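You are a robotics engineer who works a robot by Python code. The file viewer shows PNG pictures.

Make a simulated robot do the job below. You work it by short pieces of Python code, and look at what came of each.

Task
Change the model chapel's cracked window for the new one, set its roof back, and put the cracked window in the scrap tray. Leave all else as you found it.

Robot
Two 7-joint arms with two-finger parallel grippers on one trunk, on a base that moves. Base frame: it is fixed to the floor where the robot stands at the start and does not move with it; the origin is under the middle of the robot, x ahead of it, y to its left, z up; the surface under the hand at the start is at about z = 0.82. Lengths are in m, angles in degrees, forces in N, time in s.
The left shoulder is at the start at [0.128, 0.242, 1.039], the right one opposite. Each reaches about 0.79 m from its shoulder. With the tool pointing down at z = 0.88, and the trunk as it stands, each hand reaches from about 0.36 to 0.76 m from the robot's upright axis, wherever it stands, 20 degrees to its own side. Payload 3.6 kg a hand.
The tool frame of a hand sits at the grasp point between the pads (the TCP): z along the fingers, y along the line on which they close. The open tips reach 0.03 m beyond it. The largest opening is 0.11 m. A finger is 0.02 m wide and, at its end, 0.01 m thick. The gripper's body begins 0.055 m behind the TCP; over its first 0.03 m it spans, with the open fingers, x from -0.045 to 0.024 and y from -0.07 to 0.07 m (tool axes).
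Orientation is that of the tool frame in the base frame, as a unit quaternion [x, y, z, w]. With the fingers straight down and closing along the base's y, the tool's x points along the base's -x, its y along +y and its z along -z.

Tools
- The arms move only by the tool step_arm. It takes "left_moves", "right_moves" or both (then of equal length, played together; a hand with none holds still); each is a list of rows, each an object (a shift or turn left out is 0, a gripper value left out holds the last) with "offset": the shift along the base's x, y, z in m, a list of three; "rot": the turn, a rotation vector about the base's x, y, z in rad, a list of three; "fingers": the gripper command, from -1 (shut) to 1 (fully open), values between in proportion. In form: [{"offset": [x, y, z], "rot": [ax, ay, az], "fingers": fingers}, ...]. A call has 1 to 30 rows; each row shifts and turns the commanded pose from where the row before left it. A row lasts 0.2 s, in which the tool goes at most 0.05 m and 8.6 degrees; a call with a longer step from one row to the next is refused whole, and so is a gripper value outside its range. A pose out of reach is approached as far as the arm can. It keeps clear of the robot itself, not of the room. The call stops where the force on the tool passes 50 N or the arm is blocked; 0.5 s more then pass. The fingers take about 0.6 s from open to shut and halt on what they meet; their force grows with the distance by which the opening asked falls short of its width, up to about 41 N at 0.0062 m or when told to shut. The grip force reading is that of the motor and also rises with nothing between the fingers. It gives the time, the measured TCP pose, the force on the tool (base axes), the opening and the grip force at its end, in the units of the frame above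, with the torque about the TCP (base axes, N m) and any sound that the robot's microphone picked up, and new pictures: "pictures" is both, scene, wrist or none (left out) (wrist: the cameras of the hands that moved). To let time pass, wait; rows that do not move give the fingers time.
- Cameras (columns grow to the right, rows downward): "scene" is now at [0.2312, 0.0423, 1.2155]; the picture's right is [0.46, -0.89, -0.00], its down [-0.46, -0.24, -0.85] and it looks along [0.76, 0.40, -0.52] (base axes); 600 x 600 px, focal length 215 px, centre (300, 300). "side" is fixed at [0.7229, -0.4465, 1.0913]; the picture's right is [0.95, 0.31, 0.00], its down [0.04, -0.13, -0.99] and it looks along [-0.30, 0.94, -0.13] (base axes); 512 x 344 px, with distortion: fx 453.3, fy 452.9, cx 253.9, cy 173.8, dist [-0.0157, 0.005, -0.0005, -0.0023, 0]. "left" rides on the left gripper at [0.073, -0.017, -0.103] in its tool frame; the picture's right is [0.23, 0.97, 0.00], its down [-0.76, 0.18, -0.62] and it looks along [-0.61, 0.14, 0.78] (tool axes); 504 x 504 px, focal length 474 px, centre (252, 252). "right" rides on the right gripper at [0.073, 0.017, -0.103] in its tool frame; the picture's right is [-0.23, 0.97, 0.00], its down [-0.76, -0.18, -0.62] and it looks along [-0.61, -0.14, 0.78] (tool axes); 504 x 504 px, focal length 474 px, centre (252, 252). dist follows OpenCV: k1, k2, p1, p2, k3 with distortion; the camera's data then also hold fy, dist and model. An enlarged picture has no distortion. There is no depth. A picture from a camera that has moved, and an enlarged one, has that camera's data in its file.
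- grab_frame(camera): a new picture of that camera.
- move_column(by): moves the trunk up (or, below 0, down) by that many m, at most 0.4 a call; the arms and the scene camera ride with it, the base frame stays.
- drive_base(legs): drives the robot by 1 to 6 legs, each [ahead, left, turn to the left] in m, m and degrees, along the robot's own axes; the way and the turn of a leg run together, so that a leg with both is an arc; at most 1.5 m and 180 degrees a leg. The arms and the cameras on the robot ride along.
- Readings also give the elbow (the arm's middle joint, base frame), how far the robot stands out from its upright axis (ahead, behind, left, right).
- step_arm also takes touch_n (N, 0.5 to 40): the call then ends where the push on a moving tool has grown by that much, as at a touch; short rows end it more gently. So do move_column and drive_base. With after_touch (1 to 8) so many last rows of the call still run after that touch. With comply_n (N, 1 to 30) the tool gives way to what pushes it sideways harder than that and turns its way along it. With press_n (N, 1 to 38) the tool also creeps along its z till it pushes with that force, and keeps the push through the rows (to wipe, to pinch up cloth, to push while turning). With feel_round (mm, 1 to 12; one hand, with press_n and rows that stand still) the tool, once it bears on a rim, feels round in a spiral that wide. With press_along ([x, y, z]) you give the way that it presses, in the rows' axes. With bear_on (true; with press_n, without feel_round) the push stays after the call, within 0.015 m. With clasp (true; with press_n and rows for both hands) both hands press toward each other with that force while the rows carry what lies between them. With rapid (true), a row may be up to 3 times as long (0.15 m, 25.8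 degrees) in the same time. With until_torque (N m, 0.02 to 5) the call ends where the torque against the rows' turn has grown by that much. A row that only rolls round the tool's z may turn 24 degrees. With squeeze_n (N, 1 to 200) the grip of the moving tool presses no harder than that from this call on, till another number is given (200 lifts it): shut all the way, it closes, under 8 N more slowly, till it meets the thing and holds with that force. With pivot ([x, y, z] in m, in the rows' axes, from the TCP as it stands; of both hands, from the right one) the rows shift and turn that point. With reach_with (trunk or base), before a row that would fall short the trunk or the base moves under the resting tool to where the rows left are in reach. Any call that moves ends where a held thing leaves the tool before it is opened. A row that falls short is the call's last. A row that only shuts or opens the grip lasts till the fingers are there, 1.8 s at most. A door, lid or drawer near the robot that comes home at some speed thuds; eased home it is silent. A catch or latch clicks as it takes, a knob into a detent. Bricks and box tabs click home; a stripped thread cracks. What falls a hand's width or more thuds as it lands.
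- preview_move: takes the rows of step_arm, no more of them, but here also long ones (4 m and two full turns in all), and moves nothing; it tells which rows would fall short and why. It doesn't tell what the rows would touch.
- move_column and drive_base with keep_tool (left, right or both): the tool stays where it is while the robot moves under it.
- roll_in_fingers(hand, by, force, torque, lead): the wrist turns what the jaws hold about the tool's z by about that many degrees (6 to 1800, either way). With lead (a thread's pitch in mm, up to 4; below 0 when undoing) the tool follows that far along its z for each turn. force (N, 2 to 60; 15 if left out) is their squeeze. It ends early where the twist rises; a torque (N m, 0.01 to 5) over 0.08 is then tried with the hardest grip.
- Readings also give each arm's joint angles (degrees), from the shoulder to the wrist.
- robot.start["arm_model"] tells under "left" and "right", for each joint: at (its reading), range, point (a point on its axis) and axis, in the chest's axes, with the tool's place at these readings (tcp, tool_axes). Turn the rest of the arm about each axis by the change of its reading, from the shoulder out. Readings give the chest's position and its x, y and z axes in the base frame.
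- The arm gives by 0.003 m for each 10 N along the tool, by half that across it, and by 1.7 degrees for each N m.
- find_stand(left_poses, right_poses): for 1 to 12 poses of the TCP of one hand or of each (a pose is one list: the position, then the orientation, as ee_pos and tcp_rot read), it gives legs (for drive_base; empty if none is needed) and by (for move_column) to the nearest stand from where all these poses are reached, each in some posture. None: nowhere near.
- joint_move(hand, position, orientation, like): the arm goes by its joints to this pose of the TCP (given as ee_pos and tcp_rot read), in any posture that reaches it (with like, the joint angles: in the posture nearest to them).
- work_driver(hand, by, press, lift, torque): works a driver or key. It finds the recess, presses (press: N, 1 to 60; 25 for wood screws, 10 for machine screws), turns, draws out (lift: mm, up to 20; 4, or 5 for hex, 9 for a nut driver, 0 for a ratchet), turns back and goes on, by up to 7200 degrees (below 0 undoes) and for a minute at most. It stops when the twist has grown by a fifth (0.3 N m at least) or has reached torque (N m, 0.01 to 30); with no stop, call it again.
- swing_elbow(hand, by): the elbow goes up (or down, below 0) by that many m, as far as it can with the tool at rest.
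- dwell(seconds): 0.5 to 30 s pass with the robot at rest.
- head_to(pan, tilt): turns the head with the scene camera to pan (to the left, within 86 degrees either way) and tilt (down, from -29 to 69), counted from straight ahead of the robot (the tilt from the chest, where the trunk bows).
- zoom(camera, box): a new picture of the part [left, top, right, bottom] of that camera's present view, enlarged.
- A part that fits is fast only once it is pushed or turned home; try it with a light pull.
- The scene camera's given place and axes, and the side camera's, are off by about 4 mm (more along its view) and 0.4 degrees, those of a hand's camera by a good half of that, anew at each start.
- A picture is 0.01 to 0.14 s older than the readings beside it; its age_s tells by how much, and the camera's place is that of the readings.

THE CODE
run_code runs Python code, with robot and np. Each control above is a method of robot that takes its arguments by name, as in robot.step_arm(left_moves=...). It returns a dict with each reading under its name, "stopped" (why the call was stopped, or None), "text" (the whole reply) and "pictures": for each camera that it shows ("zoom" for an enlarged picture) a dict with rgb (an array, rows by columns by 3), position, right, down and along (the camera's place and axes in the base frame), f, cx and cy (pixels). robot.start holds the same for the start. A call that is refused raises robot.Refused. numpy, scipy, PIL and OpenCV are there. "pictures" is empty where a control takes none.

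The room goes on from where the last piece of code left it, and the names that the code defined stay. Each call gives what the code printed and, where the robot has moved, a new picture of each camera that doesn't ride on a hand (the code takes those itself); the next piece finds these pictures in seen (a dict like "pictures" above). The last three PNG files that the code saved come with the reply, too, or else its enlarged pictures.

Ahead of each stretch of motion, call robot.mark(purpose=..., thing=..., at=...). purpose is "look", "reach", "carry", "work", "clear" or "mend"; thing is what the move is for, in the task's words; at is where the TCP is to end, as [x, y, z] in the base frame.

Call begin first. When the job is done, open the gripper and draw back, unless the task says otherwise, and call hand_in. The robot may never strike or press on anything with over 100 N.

Request:
begin()

```text
The code runs in /workdir/runs/start0.
time: 0.0
left_ee_pos: [0.3006, 0.4612, 1.021]
left_tcp_rot: [0.0, 1.0, 0.0, -0.001]
left_contact_force: [0.6, 0.3, -0.1]
left_ft_torque: [0.03, 0.0, 0.02]
left_grip_width: 0.1099
left_grip_force: 0.0
left_joint angles: [48.8, 146.7, -32.6, 125.3, 161.8, -89.0, 23.3]
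left_elbow: [0.0163, 0.4297, 1.2673]
right_ee_pos: [0.4118, 0.0312, 1.0084]
right_tcp_rot: [0.0, 1.0, 0.0, 0.0]
right_contact_force: [0.0, -0.2, -0.1]
right_ft_torque: [0.01, 0.0, 0.0]
right_grip_width: 0.1099
right_grip_force: 0.0
right_joint angles: [136.5, 8.5, -89.2, 101.9, -95.6, 108.1, -121.2]
right_elbow: [0.4028, -0.2579, 1.1911]
trunk travel left (down, up): [-0.158, 0.605]
robot x, y, heading: [0.0008, -0.0021, -0.1]
stands out: [0.482, 0.277, 0.531, 0.313]
chest position: [0.109, -0.0002, 1.0459]
chest axes: [[0.9531, -0.0001, -0.3026], [0.0, 1.0, -0.0002], [0.3026, 0.0002, 0.9531]]
head pan, tilt: [27.6, 31.5]
at 0 s; pictures: scene, side
```

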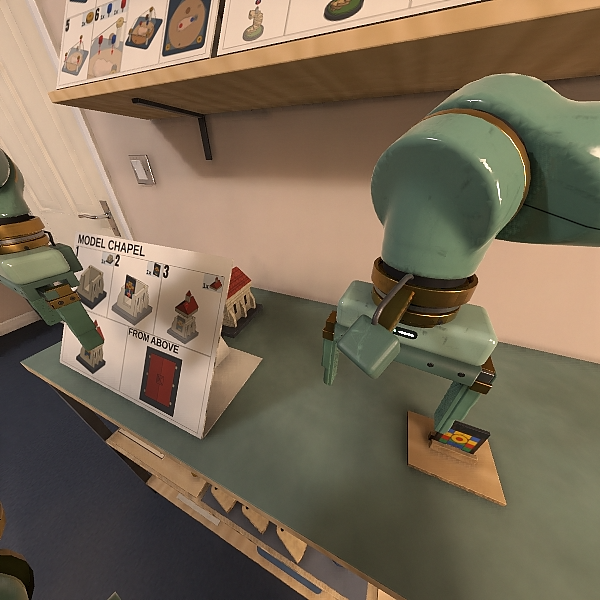

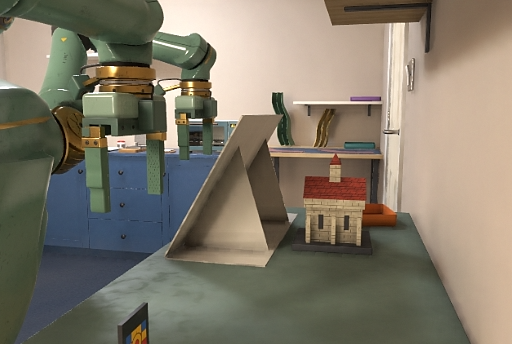

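```python
print(robot.start.keys())
print(robot.start['text'])
from PIL import Image
def sv(p,name):
    Image.fromarray(np.asarray(p['rgb']).astype('uint8')).save(name)
r=robot.zoom(camera='scene',box=[50,220,280,450]); p=r['pictures']['zoom']; print({k:v for k,v in p.items() if k!='rgb'}, p['rgb'].shape); sv(p,'a.png')
r=robot.zoom(camera='side',box=[280,140,410,270]); p=r['pictures']['zoom']; sv(p,'b.png')
r=robot.zoom(camera='scene',box=[400,400,520,520]); p=r['pictures']['zoom']; sv(p,'c.png')
print(robot.start['arm_model'])
```

```text
dict_keys(['stopped', 'text', 'time', 'left_ee_pos', 'left_tcp_rot', 'left_contact_force', 'left_ft_torque', 'left_grip_width', 'left_grip_force', 'left_joint angles', 'left_elbow', 'right_ee_pos', 'right_tcp_rot', 'right_contact_force', 'right_ft_torque', 'right_grip_width', 'right_grip_force', 'right_joint angles', 'right_elbow', 'trunk travel left (down, up)', 'robot x, y, heading', 'stands out', 'chest position', 'chest axes', 'head pan, tilt', 'pictures', 'arm_model'])
time: 0.0
left_ee_pos: [0.3006, 0.4612, 1.021]
left_tcp_rot: [0.0, 1.0, 0.0, -0.001]
left_contact_force: [0.6, 0.3, -0.1]
left_ft_torque: [0.03, 0.0, 0.02]
left_grip_width: 0.1099
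left_grip_force: 0.0
left_joint angles: [48.8, 146.7, -32.6, 125.3, 161.8, -89.0, 23.3]
left_elbow: [0.0163, 0.4297, 1.2673]
right_ee_pos: [0.4118, 0.0312, 1.0084]
right_tcp_rot: [0.0, 1.0, 0.0, 0.0]
right_contact_force: [0.0, -0.2, -0.1]
right_ft_torque: [0.01, 0.0, 0.0]
right_grip_width: 0.1099
right_grip_force: 0.0
right_joint angles: [136.5, 8.5, -89.2, 101.9, -95.6, 108.1, -121.2]
right_elbow: [0.4028, -0.2579, 1.1911]
trunk travel left (down, up): [-0.158, 0.605]
robot x, y, heading: [0.0008, -0.0021, -0.1]
stands out: [0.482, 0.277, 0.531, 0.313]
chest position: [0.109, -0.0002, 1.0459]
chest axes: [[0.9531, -0.0001, -0.3026], [0.0, 1.0, -0.0002], [0.3026, 0.0002, 0.9531]]
head pan, tilt: [27.6, 31.5]
{'position': array([0.2312, 0.0423, 1.2155]), 'right': array([ 4.638e-01, -8.860e-01, -1.000e-04]), 'down': array([-0.463 , -0.2423, -0.8526]), 'along': array([ 0.7553,  0.3954, -0.5226]), 'f': 561.1, 'cx': 652.2, 'cy': 208.7, 'age_s': 0.125} (600, 600, 3)
{'left': {'at': [48.83, 146.67, -32.6, 125.34, 161.75, -89.01, 23.29], 'range': [[-66.0, 170.0], [-23.0, 147.0], [-147.0, 147.0], [2.0, 144.0], [-164.0, 164.0], [-164.0, 164.0], [-172.0, 172.0]], 'point': [[0.0194, 0.1735, 0.0002], [0.0194, 0.2415, 0.0002], [-0.0395, 0.2929, 0.0516], [-0.1543, 0.426, 0.1845], [-0.0642, 0.4512, 0.2088], [0.1312, 0.4609, 0.2168], [0.1479, 0.4609, 0.1644]], 'axis': [[0.0001, -1.0, -0.0002], [0.6578, -0.0001, 0.7532], [0.6293, -0.5493, -0.5497], [-0.0058, 0.7041, -0.7101], [-0.9979, -0.0494, -0.0408], [-0.4771, -0.7958, 0.373], [-0.3026, -0.0004, 0.9531]], 'slides': [False, False, False, False, False, False, False], 'tcp': [0.1887, 0.461, 0.0357], 'tool_axes': [[-0.9531, -0.0007, -0.3026], [-0.0008, 1.0, 0.0002], [0.3026, 0.0004, -0.9531]]}, 'right': {'at': [136.48, 8.49, -89.25, 101.9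, -95.6, 108.07, -121.24], 'range': [[-66.0, 170.0], [-23.0, 147.0], [-147.0, 147.0], [2.0, 144.0], [-164.0, 164.0], [-164.0, 164.0], [-172.0, 172.0]], 'point': [[0.0194, -0.1739, 0.0001], [0.0194, -0.2419, 0.0001], [0.0831, -0.2557, 0.0673], [0.2345, -0.2592, 0.2273], [0.2498, -0.1654, 0.2454], [0.2399, 0.03, 0.2387], [0.2566, 0.03, 0.1862]], 'axis': [[0.0001, -1.0, -0.0002], [0.7255, 0.0002, -0.6882], [0.6807, -0.1478, 0.7175], [-0.7267, -0.0131, 0.6868], [-0.0503, 0.9981, -0.0342], [-0.5542, 0.4491, -0.7008], [0.3028, 0.0002, -0.953]], 'slides': [False, False, False, False, False, False, False], 'tcp': [0.2975, 0.0301, 0.0576], 'tool_axes': [[-0.953, 0.0, -0.3028], [-0.0001, 1.0, 0.0002], [0.3028, 0.0002, -0.953]]}}
at 0 s; pictures: a.png, b.png, c.png
```

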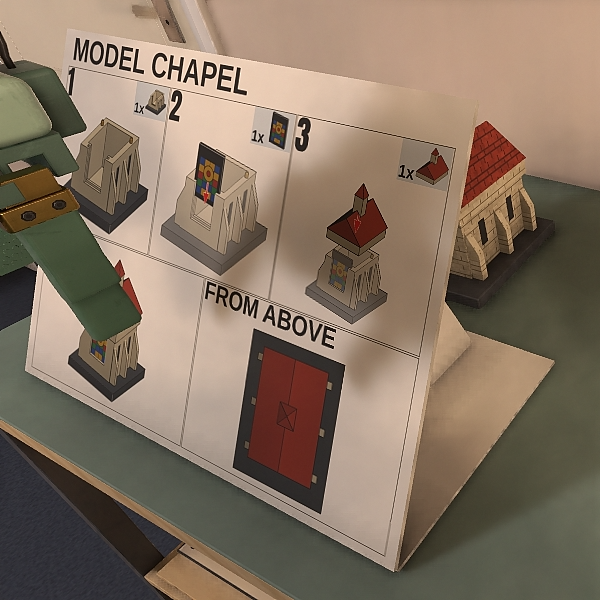

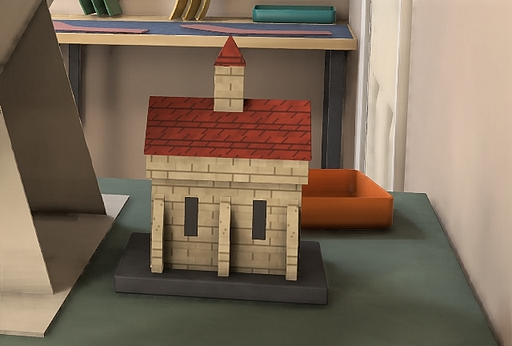

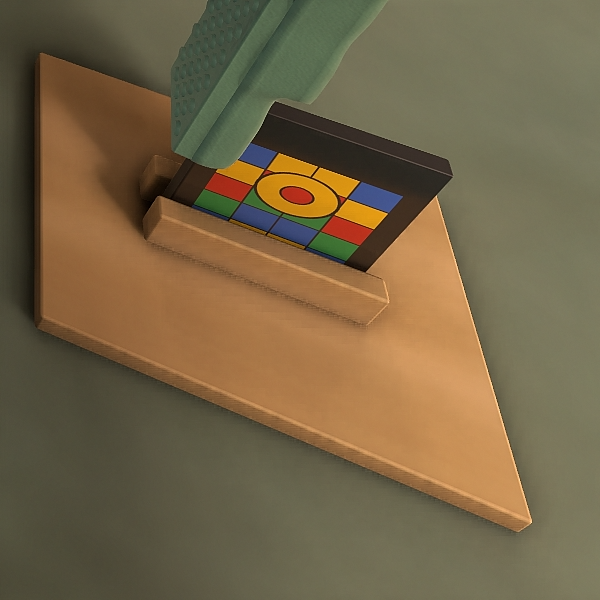

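```python
r=robot.zoom(camera='scene',box=[70,245,160,335]); p=r['pictures']['zoom']; sv(p,'a.png')
r=robot.zoom(camera='scene',box=[150,265,235,350]); p=r['pictures']['zoom']; sv(p,'b.png')
L=robot.grab_frame(camera='left')['pictures']['left'];R=robot.grab_frame(camera='right')['pictures']['right']
Image.fromarray(np.hstack([L['rgb'],R['rgb']]).astype('uint8')).save('c.png')
print({k:v for k,v in L.items() if k!='rgb'})
print({k:v for k,v in robot.start['pictures']['side'].items() if k!='rgb'})
```

```text
{'position': array([0.2284, 0.4443, 1.1227]), 'right': array([-2.278e-01,  9.737e-01, -2.000e-04]), 'down': array([0.7628, 0.1786, 0.6214]), 'along': array([ 0.6052,  0.1414, -0.7835]), 'f': 474.2, 'cx': 252.0, 'cy': 252.0, 'age_s': 0.108}
{'position': array([ 0.7229, -0.4465,  1.0913]), 'right': array([0.9521, 0.3057, 0.    ]), 'down': array([ 0.0412, -0.1285, -0.9909]), 'along': array([-0.3029,  0.9434, -0.1349]), 'f': 453.3, 'cx': 253.9, 'cy': 173.8, 'fy': 452.9, 'dist': array([-0.0157,  0.005 , -0.0005, -0.0023,  0.    ]), 'model': 'radial', 'age_s': 0.112}
at 0 s; pictures: a.png, b.png, c.png
```

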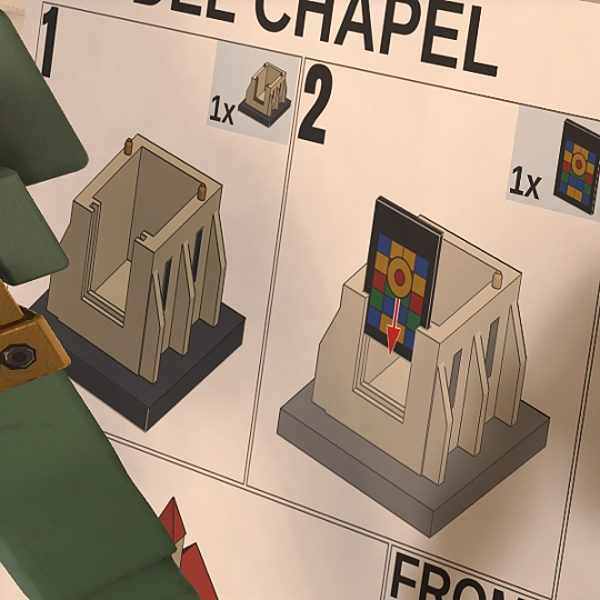

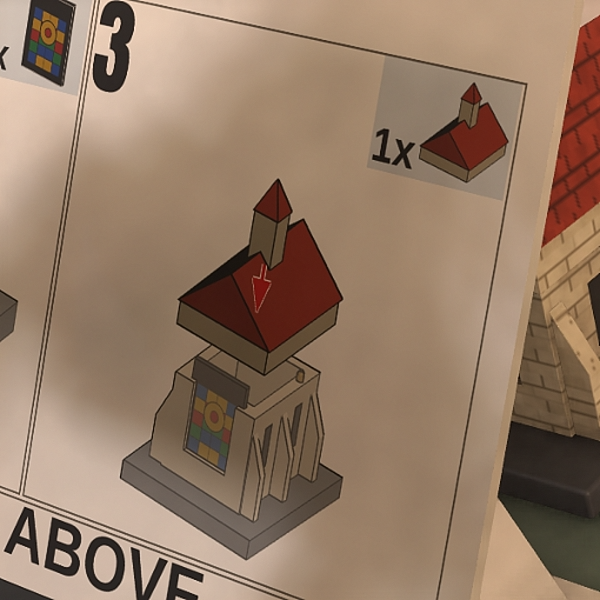

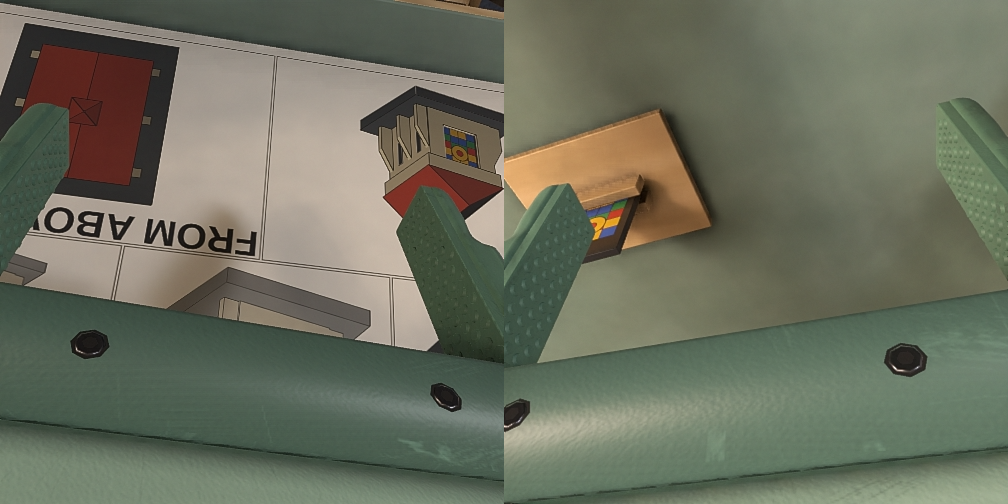

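```python
import cv2
from scipy.spatial.transform import Rotation as Rot
np.set_printoptions(precision=4,suppress=True)
def ray(p,u,v):
    if 'dist' in p and p.get('dist') is not None:
        K=np.array([[p['f'],0,p['cx']],[0,p.get('fy',p['f']),p['cy']],[0,0,1.]])
        x,y=cv2.undistortPoints(np.array([[[u,v]]],float),K,np.array(p['dist'],float))[0,0]
    else:
        x=(u-p['cx'])/p['f'];y=(v-p['cy'])/p.get('fy',p['f'])
    d=np.array(p['along'])+x*np.array(p['right'])+y*np.array(p['down'])
    return np.array(p['position']),d/np.linalg.norm(d)
def onz(p,u,v,z):
    o,d=ray(p,u,v);return o+d*(z-o[2])/d[2]
def proj(p,X):
    d=np.array(X)-np.array(p['position']);z=d@np.array(p['along'])
    return np.array([p['cx']+p['f']*(d@np.array(p['right']))/z,p['cy']+p.get('fy',p['f'])*(d@np.array(p['down']))/z]).T
def tri(*obs):
    A=np.zeros((3,3));b=np.zeros(3);rs=[]
    for p,u,v in obs:
        o,d=ray(p,u,v);M=np.eye(3)-np.outer(d,d);A+=M;b+=M@o;rs.append((o,M))
    X=np.linalg.solve(A,b);return X,[float(np.linalg.norm(M@(X-o))) for o,M in rs]
def zm(cam,box,name=None):
    p=robot.zoom(camera=cam,box=box)['pictures']['zoom']
    if name: sv(p,name)
    return p
S0=robot.start['pictures']['scene'];D0=robot.start['pictures']['side']
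Z1=zm('scene',[190,255,280,345],'a.png')
Z2=zm('side',[285,185,385,260],'b.png')
Z3=zm('side',[285,145,385,220],'c.png')
print(Z2['rgb'].shape,{k:v for k,v in Z2.items() if k!='rgb'})
```

```text
(346, 512, 3) {'position': array([ 0.7229, -0.4465,  1.0913]), 'right': array([0.9521, 0.3057, 0.    ]), 'down': array([ 0.0412, -0.1285, -0.9909]), 'along': array([-0.3029,  0.9434, -0.1349]), 'f': 2079.0, 'cx': -117.5, 'cy': -51.5, 'age_s': 0.112}
at 0 s; pictures: a.png, b.png, c.png
```

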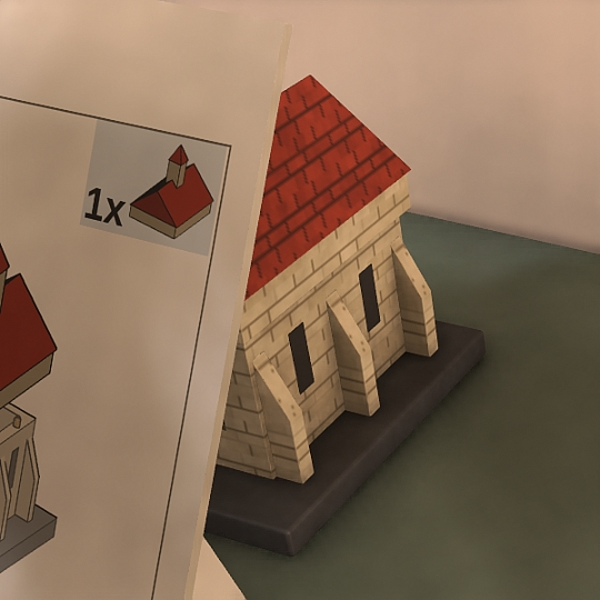

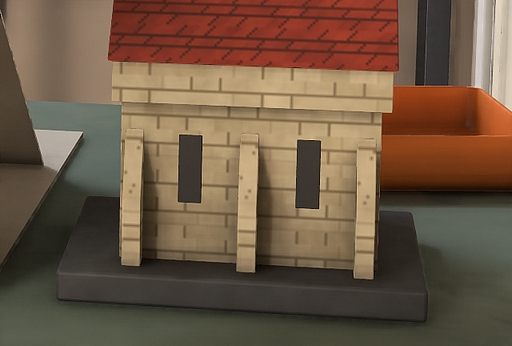

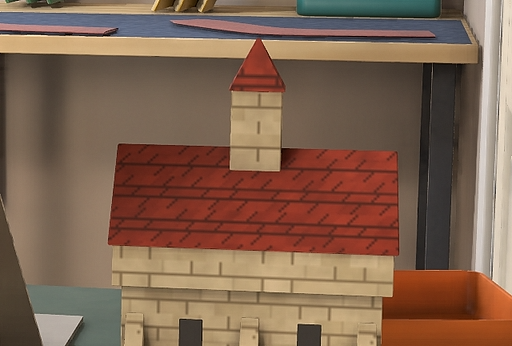

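```python
for n,a,b in [('base near top',(Z1,292,533),(Z2,57,273)),('base near bot',(Z1,293,557),(Z2,57,299)),('base far top',(Z1,484,333),(Z2,427,293)),('base far bot',(Z1,484,358),(Z2,427,320)),('eave far',(Z1,411,170),(Z3,399,256)),('ridge far',(Z1,311,75),(Z3,398,151)),('roof bottom far',(Z1,411,207),(Z3,393,297))]:
    print(n,*tri(a,b))
print('card')
for n,a,b in [('front bottom right',(S0,202,439),(D0,166,256)),('top right',(S0,234,258),(D0,254,115)),('back right',(S0,264,358),(D0,266,266))]:
    print(n,*tri(a,b))
for n,u,v in [('card fl',60,361),('card fr',202,439),('card br',264,358),('table corner',21,362),('table edge',400,598),('wall',330,305),('wall2',600,365),('board',408,411),('board',408,465),('board',506,505)]:
    print(n,onz(S0,u,v,0.82))
for n,u,v in [('card fr',166,257),('card br',266,267),('card bl',297,214),('tray fr bottom',396,226),('table corner',409,213),('table edge',470,343)]:
    print(n,onz(D0,u,v,0.82))
Z4=zm('side',[150,100,310,280],'a.png')
Z5=zm('side',[340,185,420,245],'b.png')
Z6=zm('side',[90,284,180,344],'c.png')
```

```text
base near top [0.5331 0.3967 0.8378] [0.004348828021410025, 0.004348828021410244]
base near bot [0.5327 0.3984 0.8255] [0.003976349357553509, 0.003976349357553351]
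base far top [0.6851 0.4146 0.8389] [0.00491805682258264, 0.004918056822582748]
base far bot [0.6849 0.4159 0.8257] [0.0036266846542234417, 0.003626684654223344]
eave far [0.6694 0.4329 0.9278] [0.0053240730093715395, 0.005324073009371296]
ridge far [0.6644 0.4785 0.9658] [0.005439892911596932, 0.005439892911597]
roof bottom far [0.6675 0.434  0.91  ] [0.005303104697794724, 0.005303104697794464]
card
front bottom right [0.3201 0.2751 0.8271] [0.00043101462642867967, 0.00043101462642878587]
top right [0.4839 0.2992 1.087 ] [0.000545104615969809, 0.0005451046159700635]
back right [0.5124 0.2859 0.8276] [0.0034247090884653338, 0.003424709088465319]
card fl [0.2863 0.7229 0.82  ]
card fr [0.3214 0.279  0.82  ]
card br [0.5218 0.2937 0.82  ]
table corner [0.2416 0.8015 0.82  ]
table edge [ 0.3077 -0.0394  0.82  ]
wall [0.8212 0.2364 0.82  ]
wall2 [ 0.8709 -0.4207  0.82  ]
board [ 0.539  -0.0294  0.82  ]
board [ 0.444  -0.0368  0.82  ]
board [ 0.4558 -0.1603  0.82  ]
card fr [0.3123 0.2899 0.82  ]
card br [0.5077 0.2938 0.82  ]
card bl [0.469  0.7231 0.82  ]
tray fr bottom [0.7246 0.6676 0.82  ]
table corner [0.7571 0.8267 0.82  ]
table edge [0.8141 0.1099 0.82  ]
at 0 s; pictures: a.png, b.png, c.png
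```

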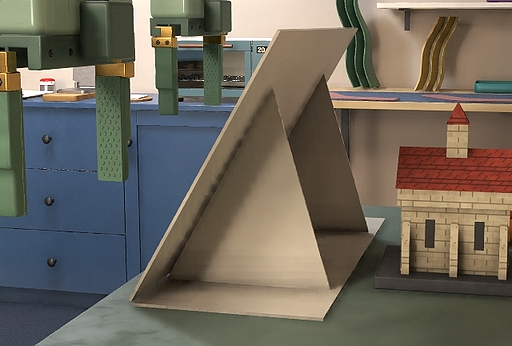

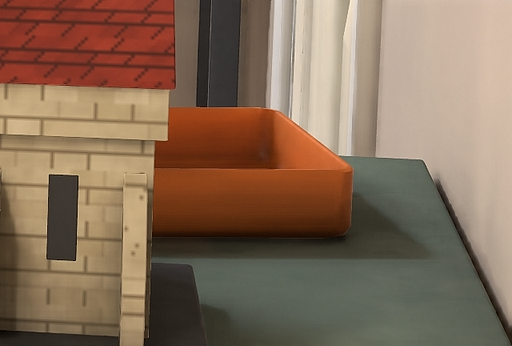

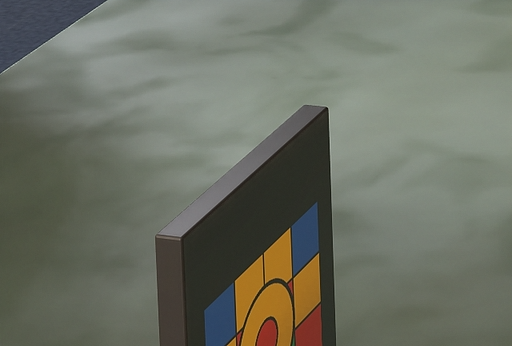

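```python
G1=zm('side',[0,0,260,220],'a.png')
G2=zm('side',[280,0,512,156],'b.png')
G3=zm('scene',[0,330,400,600],'c.png')
print({k:v for k,v in G1.items() if k!='rgb'})
for n,X in [('rt tcp',[0.4118,0.0312,1.0084]),('rt wrist',[0.4118,0.0312,1.198]),('l tcp',[0.3006,0.4612,1.021]),('l wrist',[0.3006,0.4612,1.211])]:
    print(n,proj(G1,X),proj(S0,X))
print(tri((S0,209,159),(D0,428,52)))
print(tri((S0,133,101),(D0,352,8)))
print(tri((S0,51,101),(D0,332,25)))
```

```text
{'position': array([ 0.7229, -0.4465,  1.0913]), 'right': array([0.9521, 0.3057, 0.    ]), 'down': array([ 0.0412, -0.1285, -0.9909]), 'along': array([-0.3029,  0.9434, -0.1349]), 'f': 709.4, 'cx': 409.2, 'cy': 272.9, 'age_s': 0.112}
rt tcp [217.6308 283.0341] [383.8179 385.6333]
rt wrist [208.3946  32.2916] [442.6221 199.4198]
l tcp [320.259  226.9418] [ 71.9537 321.6643]
l wrist [317.9042  87.7634] [-30.8024 173.3277]
(array([0.7767, 0.6317, 1.2302]), [0.008358483593689075, 0.008358483593689587])
(array([0.6086, 0.6427, 1.3325]), [0.005159848416575518, 0.005159848416575141])
(array([0.5375, 0.8237, 1.3337]), [0.008174662113347523, 0.008174662113347617])
at 0 s; pictures: a.png, b.png, c.png
```

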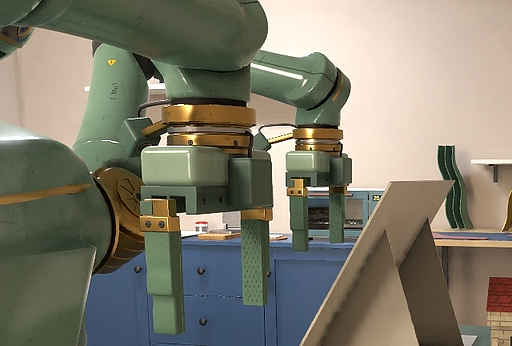

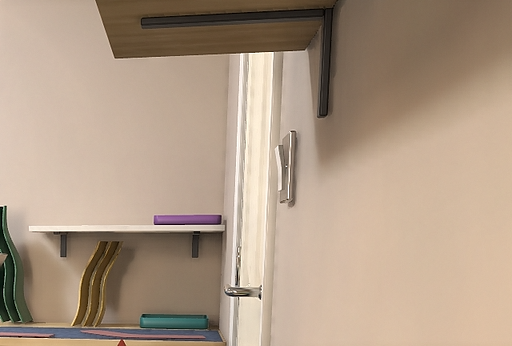

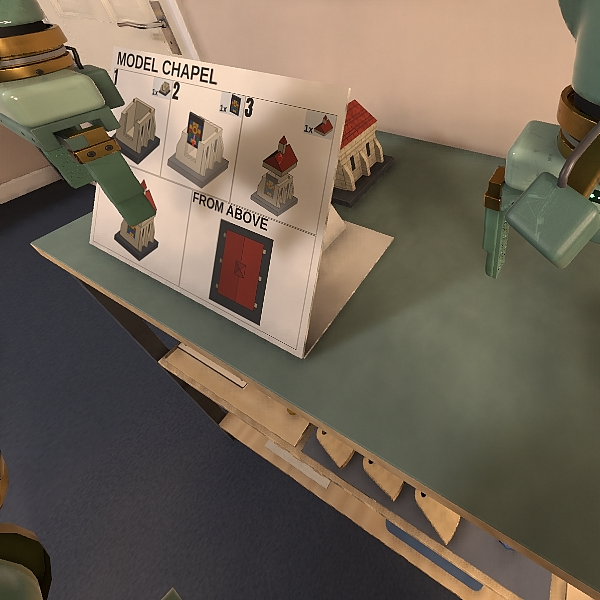

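```python
import time
R0=Rot.from_quat([0,1,0,0])
def ori(yaw,tilt=None):
    r=Rot.from_euler('z',yaw,degrees=True)*R0
    if tilt is not None: r=Rot.from_rotvec(np.radians(tilt))*r
    return r
def pose(p,r): return [float(x) for x in list(p)+list(r.as_quat())]
for n,u,v in [('crate',148,484),('crate',305,597),('crate top',107,442),('leg',150,482),('base',115,594)]:
    print(n,[onz(S0,u,v,z) for z in (0,0.2,0.4)])
t=time.time()
r=robot.find_stand(right_poses=[pose([0.603,0.47,0.995],ori(6.5)),pose([0.55,0.465,0.945],ori(96.5)),pose([0.49,-0.09,0.91],ori(96))],left_poses=[pose([0.55,0.465,0.945],ori(-83.5)),pose([0.63,0.72,0.92],ori(-83.5))])
print(r,time.time()-t)
for z in (1.05,1.15,1.25,1.35,1.45,1.6):
    t=time.time()
    r=robot.find_stand(left_poses=[pose([1.3,0.242,z],ori(0,[0,-90,0]))])
    print(z,r['text'],time.time()-t)
r=robot.preview_move(right_moves=[{'offset':[0.05,-0.1,0],'rot':[0,0,1.6]}]);print(r)
```

```text
crate [array([0.2618, 0.8329, 0.    ]), array([0.2568, 0.7028, 0.2   ]), array([0.2517, 0.5727, 0.4   ])]
crate [array([0.3219, 0.0711, 0.    ]), array([0.3069, 0.0663, 0.2   ]), array([0.292 , 0.0616, 0.4   ])]
crate top [array([0.2687, 1.1963, 0.    ]), array([0.2625, 1.0064, 0.2   ]), array([0.2564, 0.8165, 0.4   ])]
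leg [array([0.2704, 0.8321, 0.    ]), array([0.2639, 0.7021, 0.2   ]), array([0.2575, 0.5722, 0.4   ])]
base [array([0.0321, 0.6373, 0.    ]), array([0.0649, 0.5394, 0.2   ]), array([0.0976, 0.4415, 0.4   ])]
{'stopped': None, 'text': 'legs: [[0.0, 0.45, 0.0]]\nby: 0.0', 'legs': [[0.0, 0.45, 0.0]], 'by': 0.0, 'pictures': {}} 0.4435241222381592
1.05 legs: None
by: None 0.2424476146697998
1.15 legs: None
by: None 0.24453234672546387
1.25 legs: None
by: None 0.24190330505371094
1.35 legs: None
by: None 0.3356809616088867
1.45 legs: None
by: None 0.30112504959106445
1.6 legs: None
by: None 0.22988271713256836
{'stopped': None, 'text': 'right hand would fall short: row 1 (row 1: joint 7 at its end (1 is at the shoulder); short by 0.056 m and 47.0 degrees; another posture of the arm reaches the last pose; with reach_with the robot looks for a place from which the rows are in reach)', 'right hand would fall short': 'row 1 (row 1: joint 7 at its end (1 is at the shoulder); short by 0.056 m and 47.0 degrees; another posture of the arm reaches the last pose; with reach_with the robot looks for a place from which the rows are in reach)', 'pictures': {}}
at 0 s; pictures: scene, side
```

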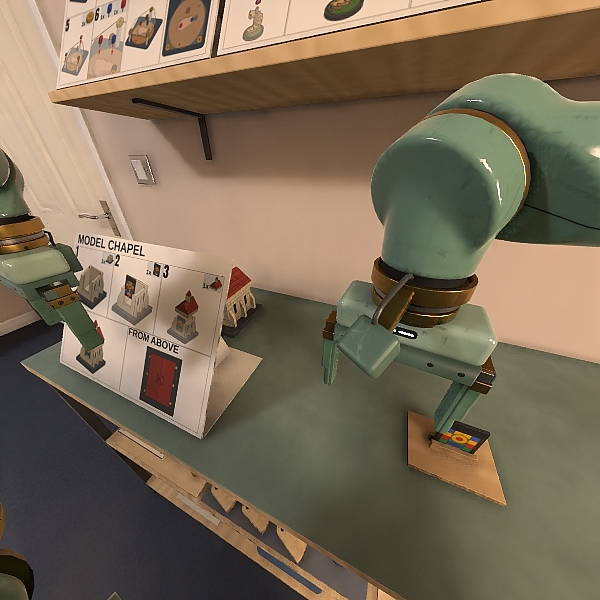

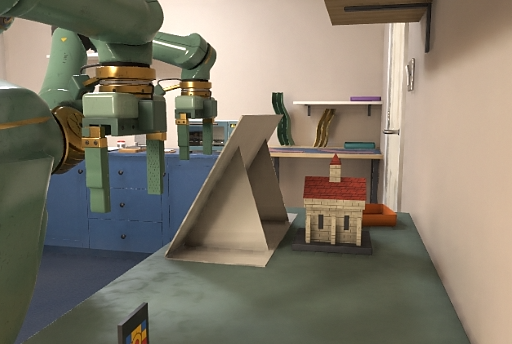

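```python
for z in (1.05,1.2,1.3,1.4,1.5,1.6):
    out=[]
    for x in (0.78,0.82,0.86,0.9,0.94,0.98):
        r=robot.find_stand(left_poses=[pose([x,0.242,z],ori(0,[0,-90,0]))])
        out.append((x,r['legs'],r['by']))
    print(z,out)
G1=zm('side',[0,80,200,344],'a.png')
G3=zm('scene',[0,450,150,600],'b.png')
```

```text
1.05 [(0.78, [], 0.0), (0.82, [], -0.1), (0.86, [[0.0, 0.0, -15.0]], 0.0), (0.9, [[0.0, 0.0, -30.0]], -0.1), (0.94, [[0.0, 0.075, 0.0], [0.0, 0.0, -30.0]], -0.1), (0.98, [[0.0, 0.075, 0.0], [0.0, 0.0, -30.0]], -0.1)]
1.2 [(0.78, [], 0.0), (0.82, [[0.0, 0.0, -15.0]], 0.0), (0.86, [[0.0, 0.0, -30.0]], 0.0), (0.9, [[0.0, 0.075, 0.0], [0.0, 0.0, -30.0]], 0.0), (0.94, [[0.0, 0.15, 0.0], [0.0, 0.0, -60.0]], 0.1), (0.98, [[0.0, 0.15, 0.0], [0.0, 0.0, -60.0]], 0.1)]
1.3 [(0.78, [[0.0, 0.0, -15.0]], 0.0), (0.82, [[0.0, 0.0, -30.0]], 0.0), (0.86, [[0.0, 0.0, -30.0]], 0.1), (0.9, [[0.0, 0.075, 0.0], [0.0, 0.0, -60.0]], 0.2), (0.94, [[0.0, 0.15, 0.0], [0.0, 0.0, -60.0]], 0.2), (0.98, [[0.0, 0.15, 0.0], [0.0, 0.0, -60.0]], 0.2)]
1.4 [(0.78, [[0.0, 0.0, -30.0]], 0.1), (0.82, [[0.0, 0.0, -30.0]], 0.3), (0.86, [[0.0, 0.0, -60.0]], 0.3), (0.9, [[0.0, 0.075, 0.0], [0.0, 0.0, -60.0]], 0.3), (0.94, [[0.0, 0.075, 0.0], [0.0, 0.0, -60.0]], 0.3), (0.98, None, None)]
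1.5 [(0.78, [[0.0, 0.0, -30.0]], 0.3), (0.82, [[0.0, 0.0, -30.0]], 0.4), (0.86, [[0.0, 0.0, -60.0]], 0.4), (0.9, [[0.0, 0.075, 0.0], [0.0, 0.0, -60.0]], 0.4), (0.94, [[0.0, 0.075, 0.0], [0.0, 0.0, -60.0]], 0.4), (0.98, [[0.0, 0.15, 0.0], [0.0, 0.0, -60.0]], 0.4)]
1.6 [(0.78, [[0.0, 0.0, -30.0]], 0.4), (0.82, [[0.0, 0.0, -30.0]], 0.5), (0.86, [[0.0, 0.0, -60.0]], 0.5), (0.9, [[0.0, 0.075, 0.0], [0.0, 0.0, -60.0]], 0.5), (0.94, [[0.0, 0.075, 0.0], [0.0, 0.0, -60.0]], 0.5), (0.98, [[0.0, 0.225, 0.0], [0.0, 0.0, -90.0]], 0.5)]
at 0 s; pictures: scene, side, a.png, b.png
```

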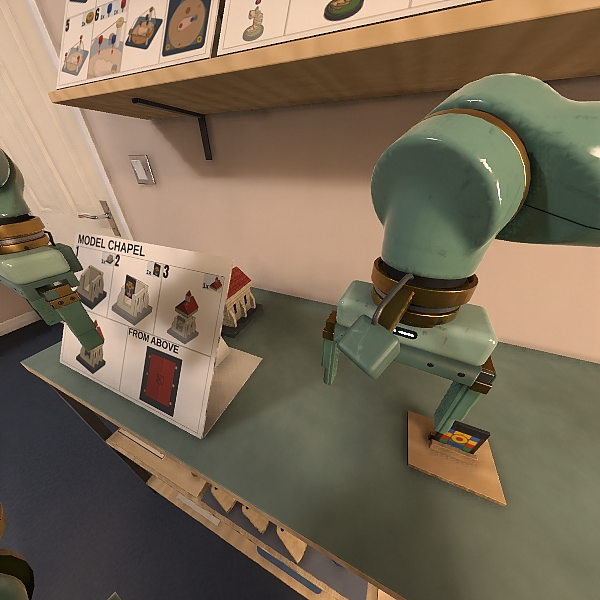

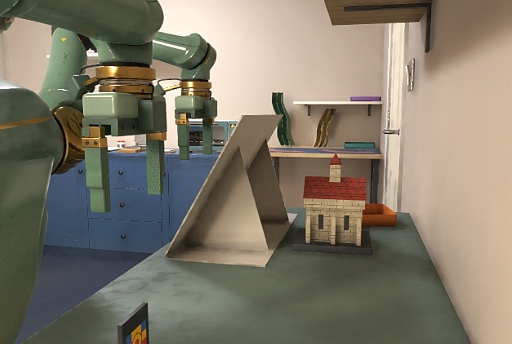

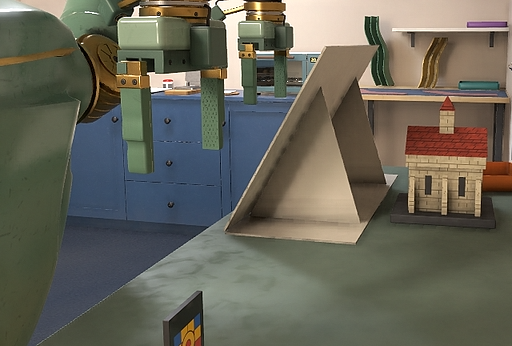

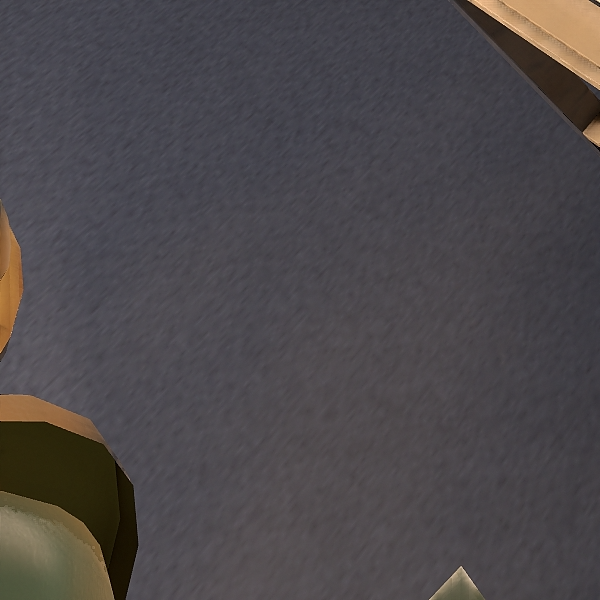

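```python
print('card top left',tri((S0,79,231),(D0,282.5,115)))
print('card bottom left',tri((S0,60,361),(D0,232,213)))
W1=zm('scene',[430,410,500,480],'a.png')
AM=robot.start['arm_model']
def fk(side,q):
    m=AM[side];Rm=np.eye(3);t=np.zeros(3);pts=[];axs=[]
    for i in range(7):
        p=np.array(m['point'][i]);a=np.array(m['axis'][i]);a=a/np.linalg.norm(a)
        pts.append(Rm@p+t);axs.append(Rm@a)
        th=np.radians(q[i]-m['at'][i]);K=np.array([[0,-a[2],a[1]],[a[2],0,-a[0]],[-a[1],a[0],0]])
        Ri=np.eye(3)+np.sin(th)*K+(1-np.cos(th))*K@K
        t=t+Rm@(p-Ri@p);Rm=Rm@Ri
    return Rm@np.array(m['tcp'])+t,Rm@np.array(m['tool_axes']).T,np.array(pts),np.array(axs)
C0=np.array(robot.start['chest position']);CA0=np.array(robot.start['chest axes']).T
def chest(stand):
    Rz=Rot.from_euler('z',stand[2],degrees=True).as_matrix()
    return Rz@C0+np.array([stand[0],stand[1],0]),Rz@CA0
def fkw(side,q,ch):
    p,Rm,pts,axs=fk(side,q);c,A=ch
    return A@p+c,A@Rm,pts@A.T+c,axs@A.T
def ik(side,q0,p,r,ch,elbow=None,it=60):
    q=np.array(q0,float);rg=np.array(AM[side]['range']);Rt=r.as_matrix()
    for k in range(it):
        pp,Rm,pts,axs=fkw(side,q,ch)
        e=np.r_[np.array(p)-pp,0.2*Rot.from_matrix(Rt@Rm.T).as_rotvec()]
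        J=np.vstack([np.cross(axs,pp-pts).T,0.2*axs.T])
        if np.linalg.norm(e)<2e-4: break
        act=np.ones(7)
        for _ in range(3):
            Ja=J*act
            dq=np.degrees(Ja.T@np.linalg.solve(Ja@Ja.T+1e-4*np.eye(6),e))
            bad=((q<=rg[:,0]+1e-6)&(dq<0))|((q>=rg[:,1]-1e-6)&(dq>0))
            if not bad.any():break
            act[bad]=0
        s=np.abs(dq).max()
        if s>20:dq*=20/s
        q=np.clip(q+dq,rg[:,0],rg[:,1])
    return q,np.linalg.norm(e)
for s in ('left','right'):
    o=fkw(s,robot.start[s+'_joint angles'],chest([0,0,0]));print(o[0],o[1],o[2])
print(Z6['f'],Z6['cx'],Z6['cy'])
```

```text
card top left (array([0.4336, 0.7034, 1.0902]), [0.006504516898182759, 0.0065045168981829014])
card bottom left (array([0.2843, 0.7276, 0.8128]), [0.0046584541749199945, 0.004658454174919936])
[0.2997 0.4608 1.0229] [[-1.     -0.0019  0.0002]
 [-0.0019  1.     -0.0001]
 [-0.0001 -0.0001 -1.    ]] [[0.1276 0.1733 1.0402]
 [0.1276 0.2413 1.0402]
 [0.087  0.2927 1.107 ]
 [0.0178 0.4257 1.2685]
 [0.111  0.451  1.2644]
 [0.2997 0.4608 1.2129]
 [0.2998 0.4608 1.1579]]
[0.4099 0.0299 1.0111] [[-0.9999  0.0007  0.0005]
 [ 0.0007  1.      0.0004]
 [-0.0005  0.0005 -0.9999]] [[ 0.1275 -0.1741  1.0402]
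 [ 0.1275 -0.2421  1.0402]
 [ 0.2085 -0.2559  1.085 ]
 [ 0.4012 -0.2594  1.1917]
 [ 0.4212 -0.1656  1.2044]
 [ 0.4097  0.0298  1.2012]
 [ 0.4098  0.0298  1.1461]]
2574.6 931.5 -625.9
at 0 s; pictures: a.png
```

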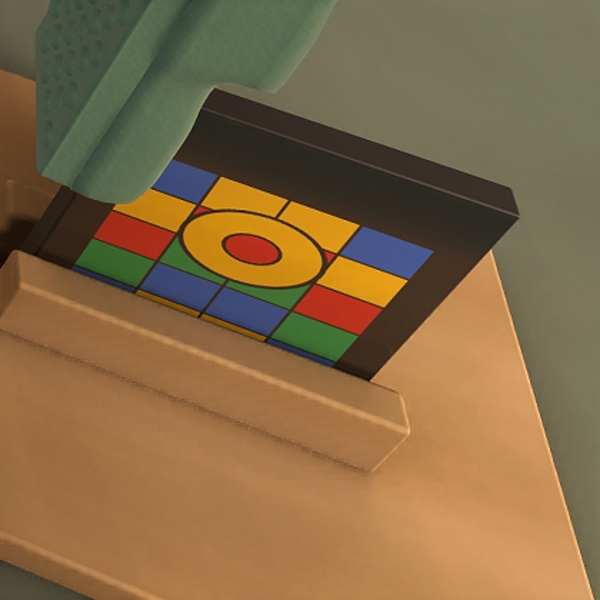

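```python
a=tri((W1,519,217),(Z6,156,236));b=tri((W1,513,189),(Z6,182,237));print(a,b)
zt=0.5*(a[0][2]+b[0][2]);print(onz(Z6,156,236,zt),onz(Z6,305,105,zt),onz(Z6,328,107,zt),onz(W1,215,88,zt),onz(W1,513,189,zt))
def mkbox(c,Rm,h): return (np.array(c,float),np.array(Rm,float),np.array(h,float))
def Rz(d): return Rot.from_euler('z',d,degrees=True).as_matrix()
def dbox(P,B):
    c,Rm,h=B;q=np.abs((P-c)@Rm)-h
    return np.linalg.norm(np.maximum(q,0),axis=1)+np.minimum(q.max(axis=1),0)
fr=np.array([0.320,0.277,0.824]);tr=np.array([0.484,0.298,1.088]);ey=Rz(6.3)[:,1];eu=(tr-fr);eu-=ey*(eu@ey);Lc=np.linalg.norm(eu);eu/=Lc
OB={'card':mkbox(tr-eu*Lc/2+ey*0.21,np.c_[eu,ey,np.cross(eu,ey)],[Lc/2,0.21,0.002]),
    'shelf':mkbox(np.array([0.5375,0.8237,1.333])+Rz(4.5)@[0.12,-0.8,0.2],Rz(4.5),[0.12,0.8,0.2]),
    'bracket':mkbox([0.69,0.635,1.325],Rz(4.5),[0.09,0.01,0.008]),
    'wall':mkbox([0.91,0.3,1.0],Rz(4.5),[0.1,2,1]),
    'chapel':mkbox([0.604,0.471,0.865],Rz(6.5),[0.06,0.055,0.045]),
    'table':mkbox([0.55,0.0,0.80],Rz(4.5),[0.25,0.81,0.022])}
def boxpts(lo,hi,n=(3,5,3)):
    return np.array(np.meshgrid(*[np.linspace(lo[i],hi[i],n[i]) for i in range(3)])).reshape(3,-1).T
def handpts(side,w):
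    s=-1 if side=='left' else 1;hy=max(0.062,min(0.07,w/2+0.018))
    P=[boxpts([-0.045,-hy,-0.10],[0.03,hy,-0.055],(4,7,5))]
    for g in(1,-1):P.append(boxpts([-0.01,g*w/2,-0.055],[0.01,g*(w/2+0.014),0.03],(2,2,6)))
    P=np.vstack(P);r=np.zeros(len(P))
    S=np.array([[0.08,s*0.018,-0.112],[0,0,-0.11],[0,0,-0.125],[0,0,-0.14],[0,0,-0.16],[0,0,-0.19]]);rs=np.array([0.034,0.036,0.036,0.036,0.04,0.057])
    return np.vstack([P,S]),np.r_[r,rs]
def clear(side,q,ch,w=0.04,obs=None):
    p,Rm,pts,axs=fkw(side,q,ch)
    H,hr=handpts(side,w);H=H@Rm.T+p
    seg=lambda a,b,n:np.linspace(a,b,n)
    A=np.vstack([seg(pts[1],pts[3],12),seg(pts[3],pts[4],4),seg(pts[4],pts[5],10)]);ar=np.r_[np.full(12,0.058),np.full(4,0.052),np.linspace(0.048,0.04,10)]
    out={}
    for n,B in (obs or OB).items():
        out[n]=(round(float((dbox(A,B)-ar).min()),3),round(float((dbox(H,B)-hr).min()),3))
    return out,pts[3]
rng=np.random.default_rng(0)
def sols(side,p,r,ch,n=60):
    rg=np.array(AM[side]['range']);out=[]
    for i in range(n):
        q,e=ik(side,rng.uniform(rg[:,0],rg[:,1]),p,r,ch)
        if e<1e-3:
            c,el=clear(side,q,ch);m=min(v[0] for v in c.values());jm=np.minimum(q-rg[:,0],rg[:,1]-q).min()
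            out.append((m,jm,q,el,min(v[1] for k,v in c.items() if k not in('chapel','table'))))
    out.sort(key=lambda x:-min(x[0],x[1]/300));return out
for stand in ([-0.015,0.2,-25],):
    ch=chest(stand);print(stand,fkw('left',AM['left']['at'],ch)[2][1])
    for n,p,r in [('roof',[0.603,0.471,1.0],ori(96.5)),('win',[0.55,0.465,0.942],ori(96.5)),('winup',[0.55,0.465,1.01],ori(96.5)),('new',[0.49,-0.09,0.905],ori(96)),('tray',[0.64,0.72,0.89],ori(135,[21,-21,0]))]:
        print(n)
        for s in sols('left',p,r,ch)[:5]: print('  ',s[0],round(s[1]),s[2].round(0),s[3],s[4])
```

```text
(array([ 0.4896, -0.1183,  0.9021]), [0.00048258755848393144, 0.00048258755848401406]) (array([ 0.4942, -0.1181,  0.9025]), [0.0004347396328527017, 0.0004347396328525767])
[ 0.4897 -0.1192  0.9023] [ 0.4855 -0.0685  0.9023] [ 0.4898 -0.068   0.9023] [ 0.4915 -0.0764  0.9023] [ 0.4948 -0.118   0.9023]
[-0.015, 0.2, -25] [0.2026 0.3648 1.0402]
roof
   0.079 22 [ 17. 125.  -5.  97. -85.  98. -85.] [0.3383 0.5847 1.2174] 0.073
   0.052 30 [ 18. 117.   3.  97. -98. 108. -86.] [0.3466 0.6049 1.1808] 0.073
   0.074 15 [142.  -8. 100.  97. -93. -99.  68.] [0.4323 0.2383 1.2118] 0.073
   0.058 14 [ 137.   -9.   94.   97.  -85. -105.   68.] [0.4421 0.2304 1.191 ] 0.073
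   0.065 12 [  18.  120.   -1.   97.  152. -103.  160.] [0.3425 0.5969 1.1975] 0.073
win
   0.043 11 [145. -12. 108. 115. -98. -82.  54.] [0.4162 0.2245 1.2215] 0.037
   0.049 11 [ 159.   -5.  121.  115.   26.   66. -156.] [0.3877 0.2737 1.276 ] 0.037
   0.036 10 [138. -13. 102. 115. -90. -89.  53.] [0.4275 0.2103 1.1943] 0.037
   0.031 23 [ 29. 124. -20. 115. -86.  85. -73.] [0.3094 0.6064 1.2086] 0.037
   0.029 24 [ 30. 123. -19. 115. -88.  87. -72.] [0.3099 0.6106 1.2022] 0.037
winup
   0.078 22 [ 32. 125. -12. 109. -88. 101. -81.] [0.298  0.6063 1.2155] 0.02
   0.066 29 [ 34. 118.  -9. 109. -97. 110. -81.] [0.3071 0.6217 1.1859] 0.02
   0.04 35 [  37.  109.   -4.  109. -109.  122.  -84.] [0.322  0.6347 1.1454] 0.02
   0.081 8 [ 158.  -11.  110.  109.   19.   85. -164.] [0.3759 0.2456 1.2724] 0.02
   0.082 7 [ 156.  -12.  109.  109.   20.   86. -165.] [0.3789 0.2419 1.2681] 0.02
new
   0.06 17 [ 130.   -6. -117.   64.  -83.   91.  -26.] [0.4407 0.1907 1.1458] 0.209
   0.043 19 [ 124.   -4. -107.   64.  -97.   99.  -26.] [0.4535 0.1959 1.1221] 0.209
   0.023 21 [ 115.   -2.  -90.   64.  134. -113. -136.] [0.4652 0.1982 1.0781] 0.209
   0.014 17 [ 105.   -3.  -74.   64. -147.  130.  -40.] [0.4638 0.1919 1.0338] 0.209
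   0.014 18 [ 105.   -3.  -74.   64. -146.  130.  -40.] [0.4639 0.192  1.0343] 0.209
tray
   0.029 8 [ -6. 139. -53.  89. -26.  20. -70.] [0.3895 0.5225 1.2361] 0.073
   0.037 8 [ 162.   34.  122.   89. -143.  -21.   78.] [0.4246 0.4777 1.2303] 0.073
   0.03 7 [ -7. 140. -54.  89. -18.  19. -76.] [0.395  0.5154 1.2363] 0.073
   0.031 6 [ -9. 141. -54.  89. -12.  19. -81.] [0.3989 0.5104 1.2362] 0.073
   0.032 6 [ -9. 141. -54.  89. -11.  19. -82.] [0.3995 0.5097 1.2362] 0.073
at 0 s; pictures: none, as the robot has not moved
```

```python
def swivel(side,q,ch):
    p,Rm,pts,axs=fkw(side,q,ch);s,e,w=pts[1],pts[3],pts[5];n=(w-s)/np.linalg.norm(w-s)
    up=np.array([0,0,1.])-n*n[2];up/=np.linalg.norm(up);out=np.cross(n,up)*(1 if side=='right' else -1)
    return np.degrees(np.arctan2((e-s)@up,(e-s)@out))
def nullsweep(side,q,p,r,ch,n=25,st=6):
    rg=np.array(AM[side]['range']);res=[q.copy()]
    for sg in (1,-1):
        qq=q.copy();prev=None
        for i in range(n):
            pp,Rm,pts,axs=fkw(side,qq,ch);J=np.vstack([np.cross(axs,pp-pts).T,0.2*axs.T]);v=np.linalg.svd(J)[2][-1]
            if prev is None: v=v*sg*np.sign(v[np.argmax(abs(v))])
            elif v@prev<0:v=-v
            prev=v;qn=qq+v*st
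            if (qn<rg[:,0]).any() or (qn>rg[:,1]).any():break
            qq,e=ik(side,qn,p,r,ch)
            if e>1e-3:break
            res.append(qq.copy())
    return res
qR0=np.array(robot.start['right_joint angles'])
KP=[('roof',[0.603,0.471,1.0],ori(-83.5)),('win',[0.55,0.465,0.942],ori(-83.5)),('winup',[0.55,0.465,1.01],ori(-83.5)),('new',[0.49,-0.093,0.915],ori(-85)),('tray',[0.63,0.72,0.915],ori(-83.5)),('trayt',[0.63,0.71,0.90],ori(-40,[19,-16,0]))]
rg=np.array(AM['right']['range'])
for y,h in [(0.45,30),(0.52,35),(0.58,35),(0.52,50),(0.45,60)]:
    stand=[-0.01-0.0787*y,y,h];ch=chest(stand);print(np.round(stand,3),fkw('right',qR0,ch)[2][1])
    for n,p,r in KP:
        q,e=ik('right',[130,30,-90,80,-90,100,-100],p,r,ch,it=100)
        if e>1e-3: print('  ',n,'fail',e);continue
        res=sorted([(swivel('right',x,ch),min(v[0] for v in clear('right',x,ch)[0].values()),x) for x in nullsweep('right',q,p,r,ch)],key=lambda x:x[0])
        sw=np.array([x[0] for x in res]);cl=np.array([x[1] for x in res]);b=res[np.argmin(abs(sw-55))]
        print('  ',n,'sw',sw[[0,-1]].round(0),'cl@20,40,60,80',np.interp([20,40,60,80],sw,cl).round(3),b[2].round(0))
print(swivel('right',qR0,chest([0,0,0])))
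```

```text
[-0.045  0.45  30.   ] [0.1861 0.3041 1.0402]
   roof sw [-21.  41.] cl@20,40,60,80 [0.052 0.077 0.076 0.076] [ 160.   36. -147.   88.  -75.   92.  -68.]
   win sw [-24.  35.] cl@20,40,60,80 [0.025 0.044 0.044 0.044] [ 160.   43. -144.  106.  -82.   83.  -51.]
   winup sw [-19.  36.] cl@20,40,60,80 [0.066 0.085 0.085 0.085] [ 167.   40. -144.  101.  -78.   93.  -59.]
   new sw [-25.  65.] cl@20,40,60,80 [0.165 0.165 0.165 0.165] [  41.  130.  -74.   78.  -62.   77. -144.]
   tray fail 0.009721910842960849
   trayt sw [-34.  58.] cl@20,40,60,80 [-0.037  0.005  0.03   0.03 ] [ 138.    9. -144.   71.  -61.   47.  -83.]
[-0.051  0.52  35.   ] [0.1924 0.3948 1.0402]
   roof sw [-20.  18.] cl@20,40,60,80 [0.049 0.049 0.049 0.049] [ 169.   59. -145.   96.  -98.  109.  -74.]
   win sw [-24.  11.] cl@20,40,60,80 [0.002 0.002 0.002 0.002] [ 169.   70. -144.  114. -106.  106.  -61.]
   winup sw [-18.   5.] cl@20,40,60,80 [0.031 0.031 0.031 0.031] [ 168.   69. -132.  109. -109.  122.  -70.]
   new sw [-8. 72.] cl@20,40,60,80 [0.148 0.15  0.147 0.142] [  51.  119.  -88.   46.  -63.   92. -167.]
   tray sw [-26.  52.] cl@20,40,60,80 [-0.037 -0.001  0.018  0.018] [ 138.   16. -145.   60.  -65.   86.  -65.]
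   trayt sw [-34.  45.] cl@20,40,60,80 [-0.031  0.024  0.035  0.035] [ 146.   30. -145.   91.  -78.   45.  -74.]
[-0.056  0.58  35.   ] [0.1877 0.4548 1.0402]
   roof sw [-20.   2.] cl@20,40,60,80 [0.007 0.007 0.007 0.007] [ 168.   72. -136.   97. -117.  126.  -86.]
   win sw [-23.  -5.] cl@20,40,60,80 [-0.036 -0.036 -0.036 -0.036] [ 168.   85. -136.  115. -124.  126.  -78.]
   winup sw [-19.  -8.] cl@20,40,60,80 [-0.003 -0.003 -0.003 -0.003] [ 167.   80. -126.  109. -128.  141.  -87.]
   new fail 0.025486113241254753
   tray sw [-24.  47.] cl@20,40,60,80 [-0.029  0.015  0.028  0.028] [ 143.   26. -145.   72.  -69.   83.  -63.]
   trayt sw [-37.  36.] cl@20,40,60,80 [-0.021  0.026  0.026  0.026] [ 148.   43. -144.   98.  -87.   50.  -75.]
[-0.051  0.52  50.   ] [0.2165 0.4621 1.0402]
   roof sw [-20.  25.] cl@20,40,60,80 [0.059 0.072 0.072 0.072] [ 37. 125. -23. 104. -89. 100. -78.]
   win sw [-24.  31.] cl@20,40,60,80 [0.022 0.035 0.035 0.035] [ 45. 129. -36. 121. -86.  84. -65.]
   winup sw [-19.  42.] cl@20,40,60,80 [0.073 0.087 0.086 0.086] [ 38. 142. -31. 116. -70.  85. -77.]
   new fail 0.02491983507375293
   tray sw [-24.  35.] cl@20,40,60,80 [-0.03   0.004  0.004  0.004] [ 149.   46. -146.   82.  -83.   87.  -54.]
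   trayt sw [-34.  20.] cl@20,40,60,80 [-0.025 -0.025 -0.025 -0.025] [ 154.   65. -143.  106. -107.   65.  -71.]
[-0.045  0.45  60.   ] [0.228  0.4394 1.0402]
   roof fail 0.025388398556575795
   win sw [-23.  39.] cl@20,40,60,80 [0.025 0.043 0.043 0.043] [ 45. 138. -44. 124. -77.  75. -61.]
   winup sw [-19.  43.] cl@20,40,60,80 [0.074 0.085 0.084 0.084] [ 43. 146. -38. 118. -69.  84. -73.]
   new fail 0.008811031976918822
   tray sw [-25.  28.] cl@20,40,60,80 [-0.03  -0.015 -0.015 -0.015] [ 150.   54. -144.   81.  -91.   93.  -52.]
   trayt sw [-33.  14.] cl@20,40,60,80 [-0.048 -0.048 -0.048 -0.048] [ 160.   73. -147.  106. -114.   72.  -70.]
19.046796473213952
at 0 s; pictures: none, as the robot has not moved
```

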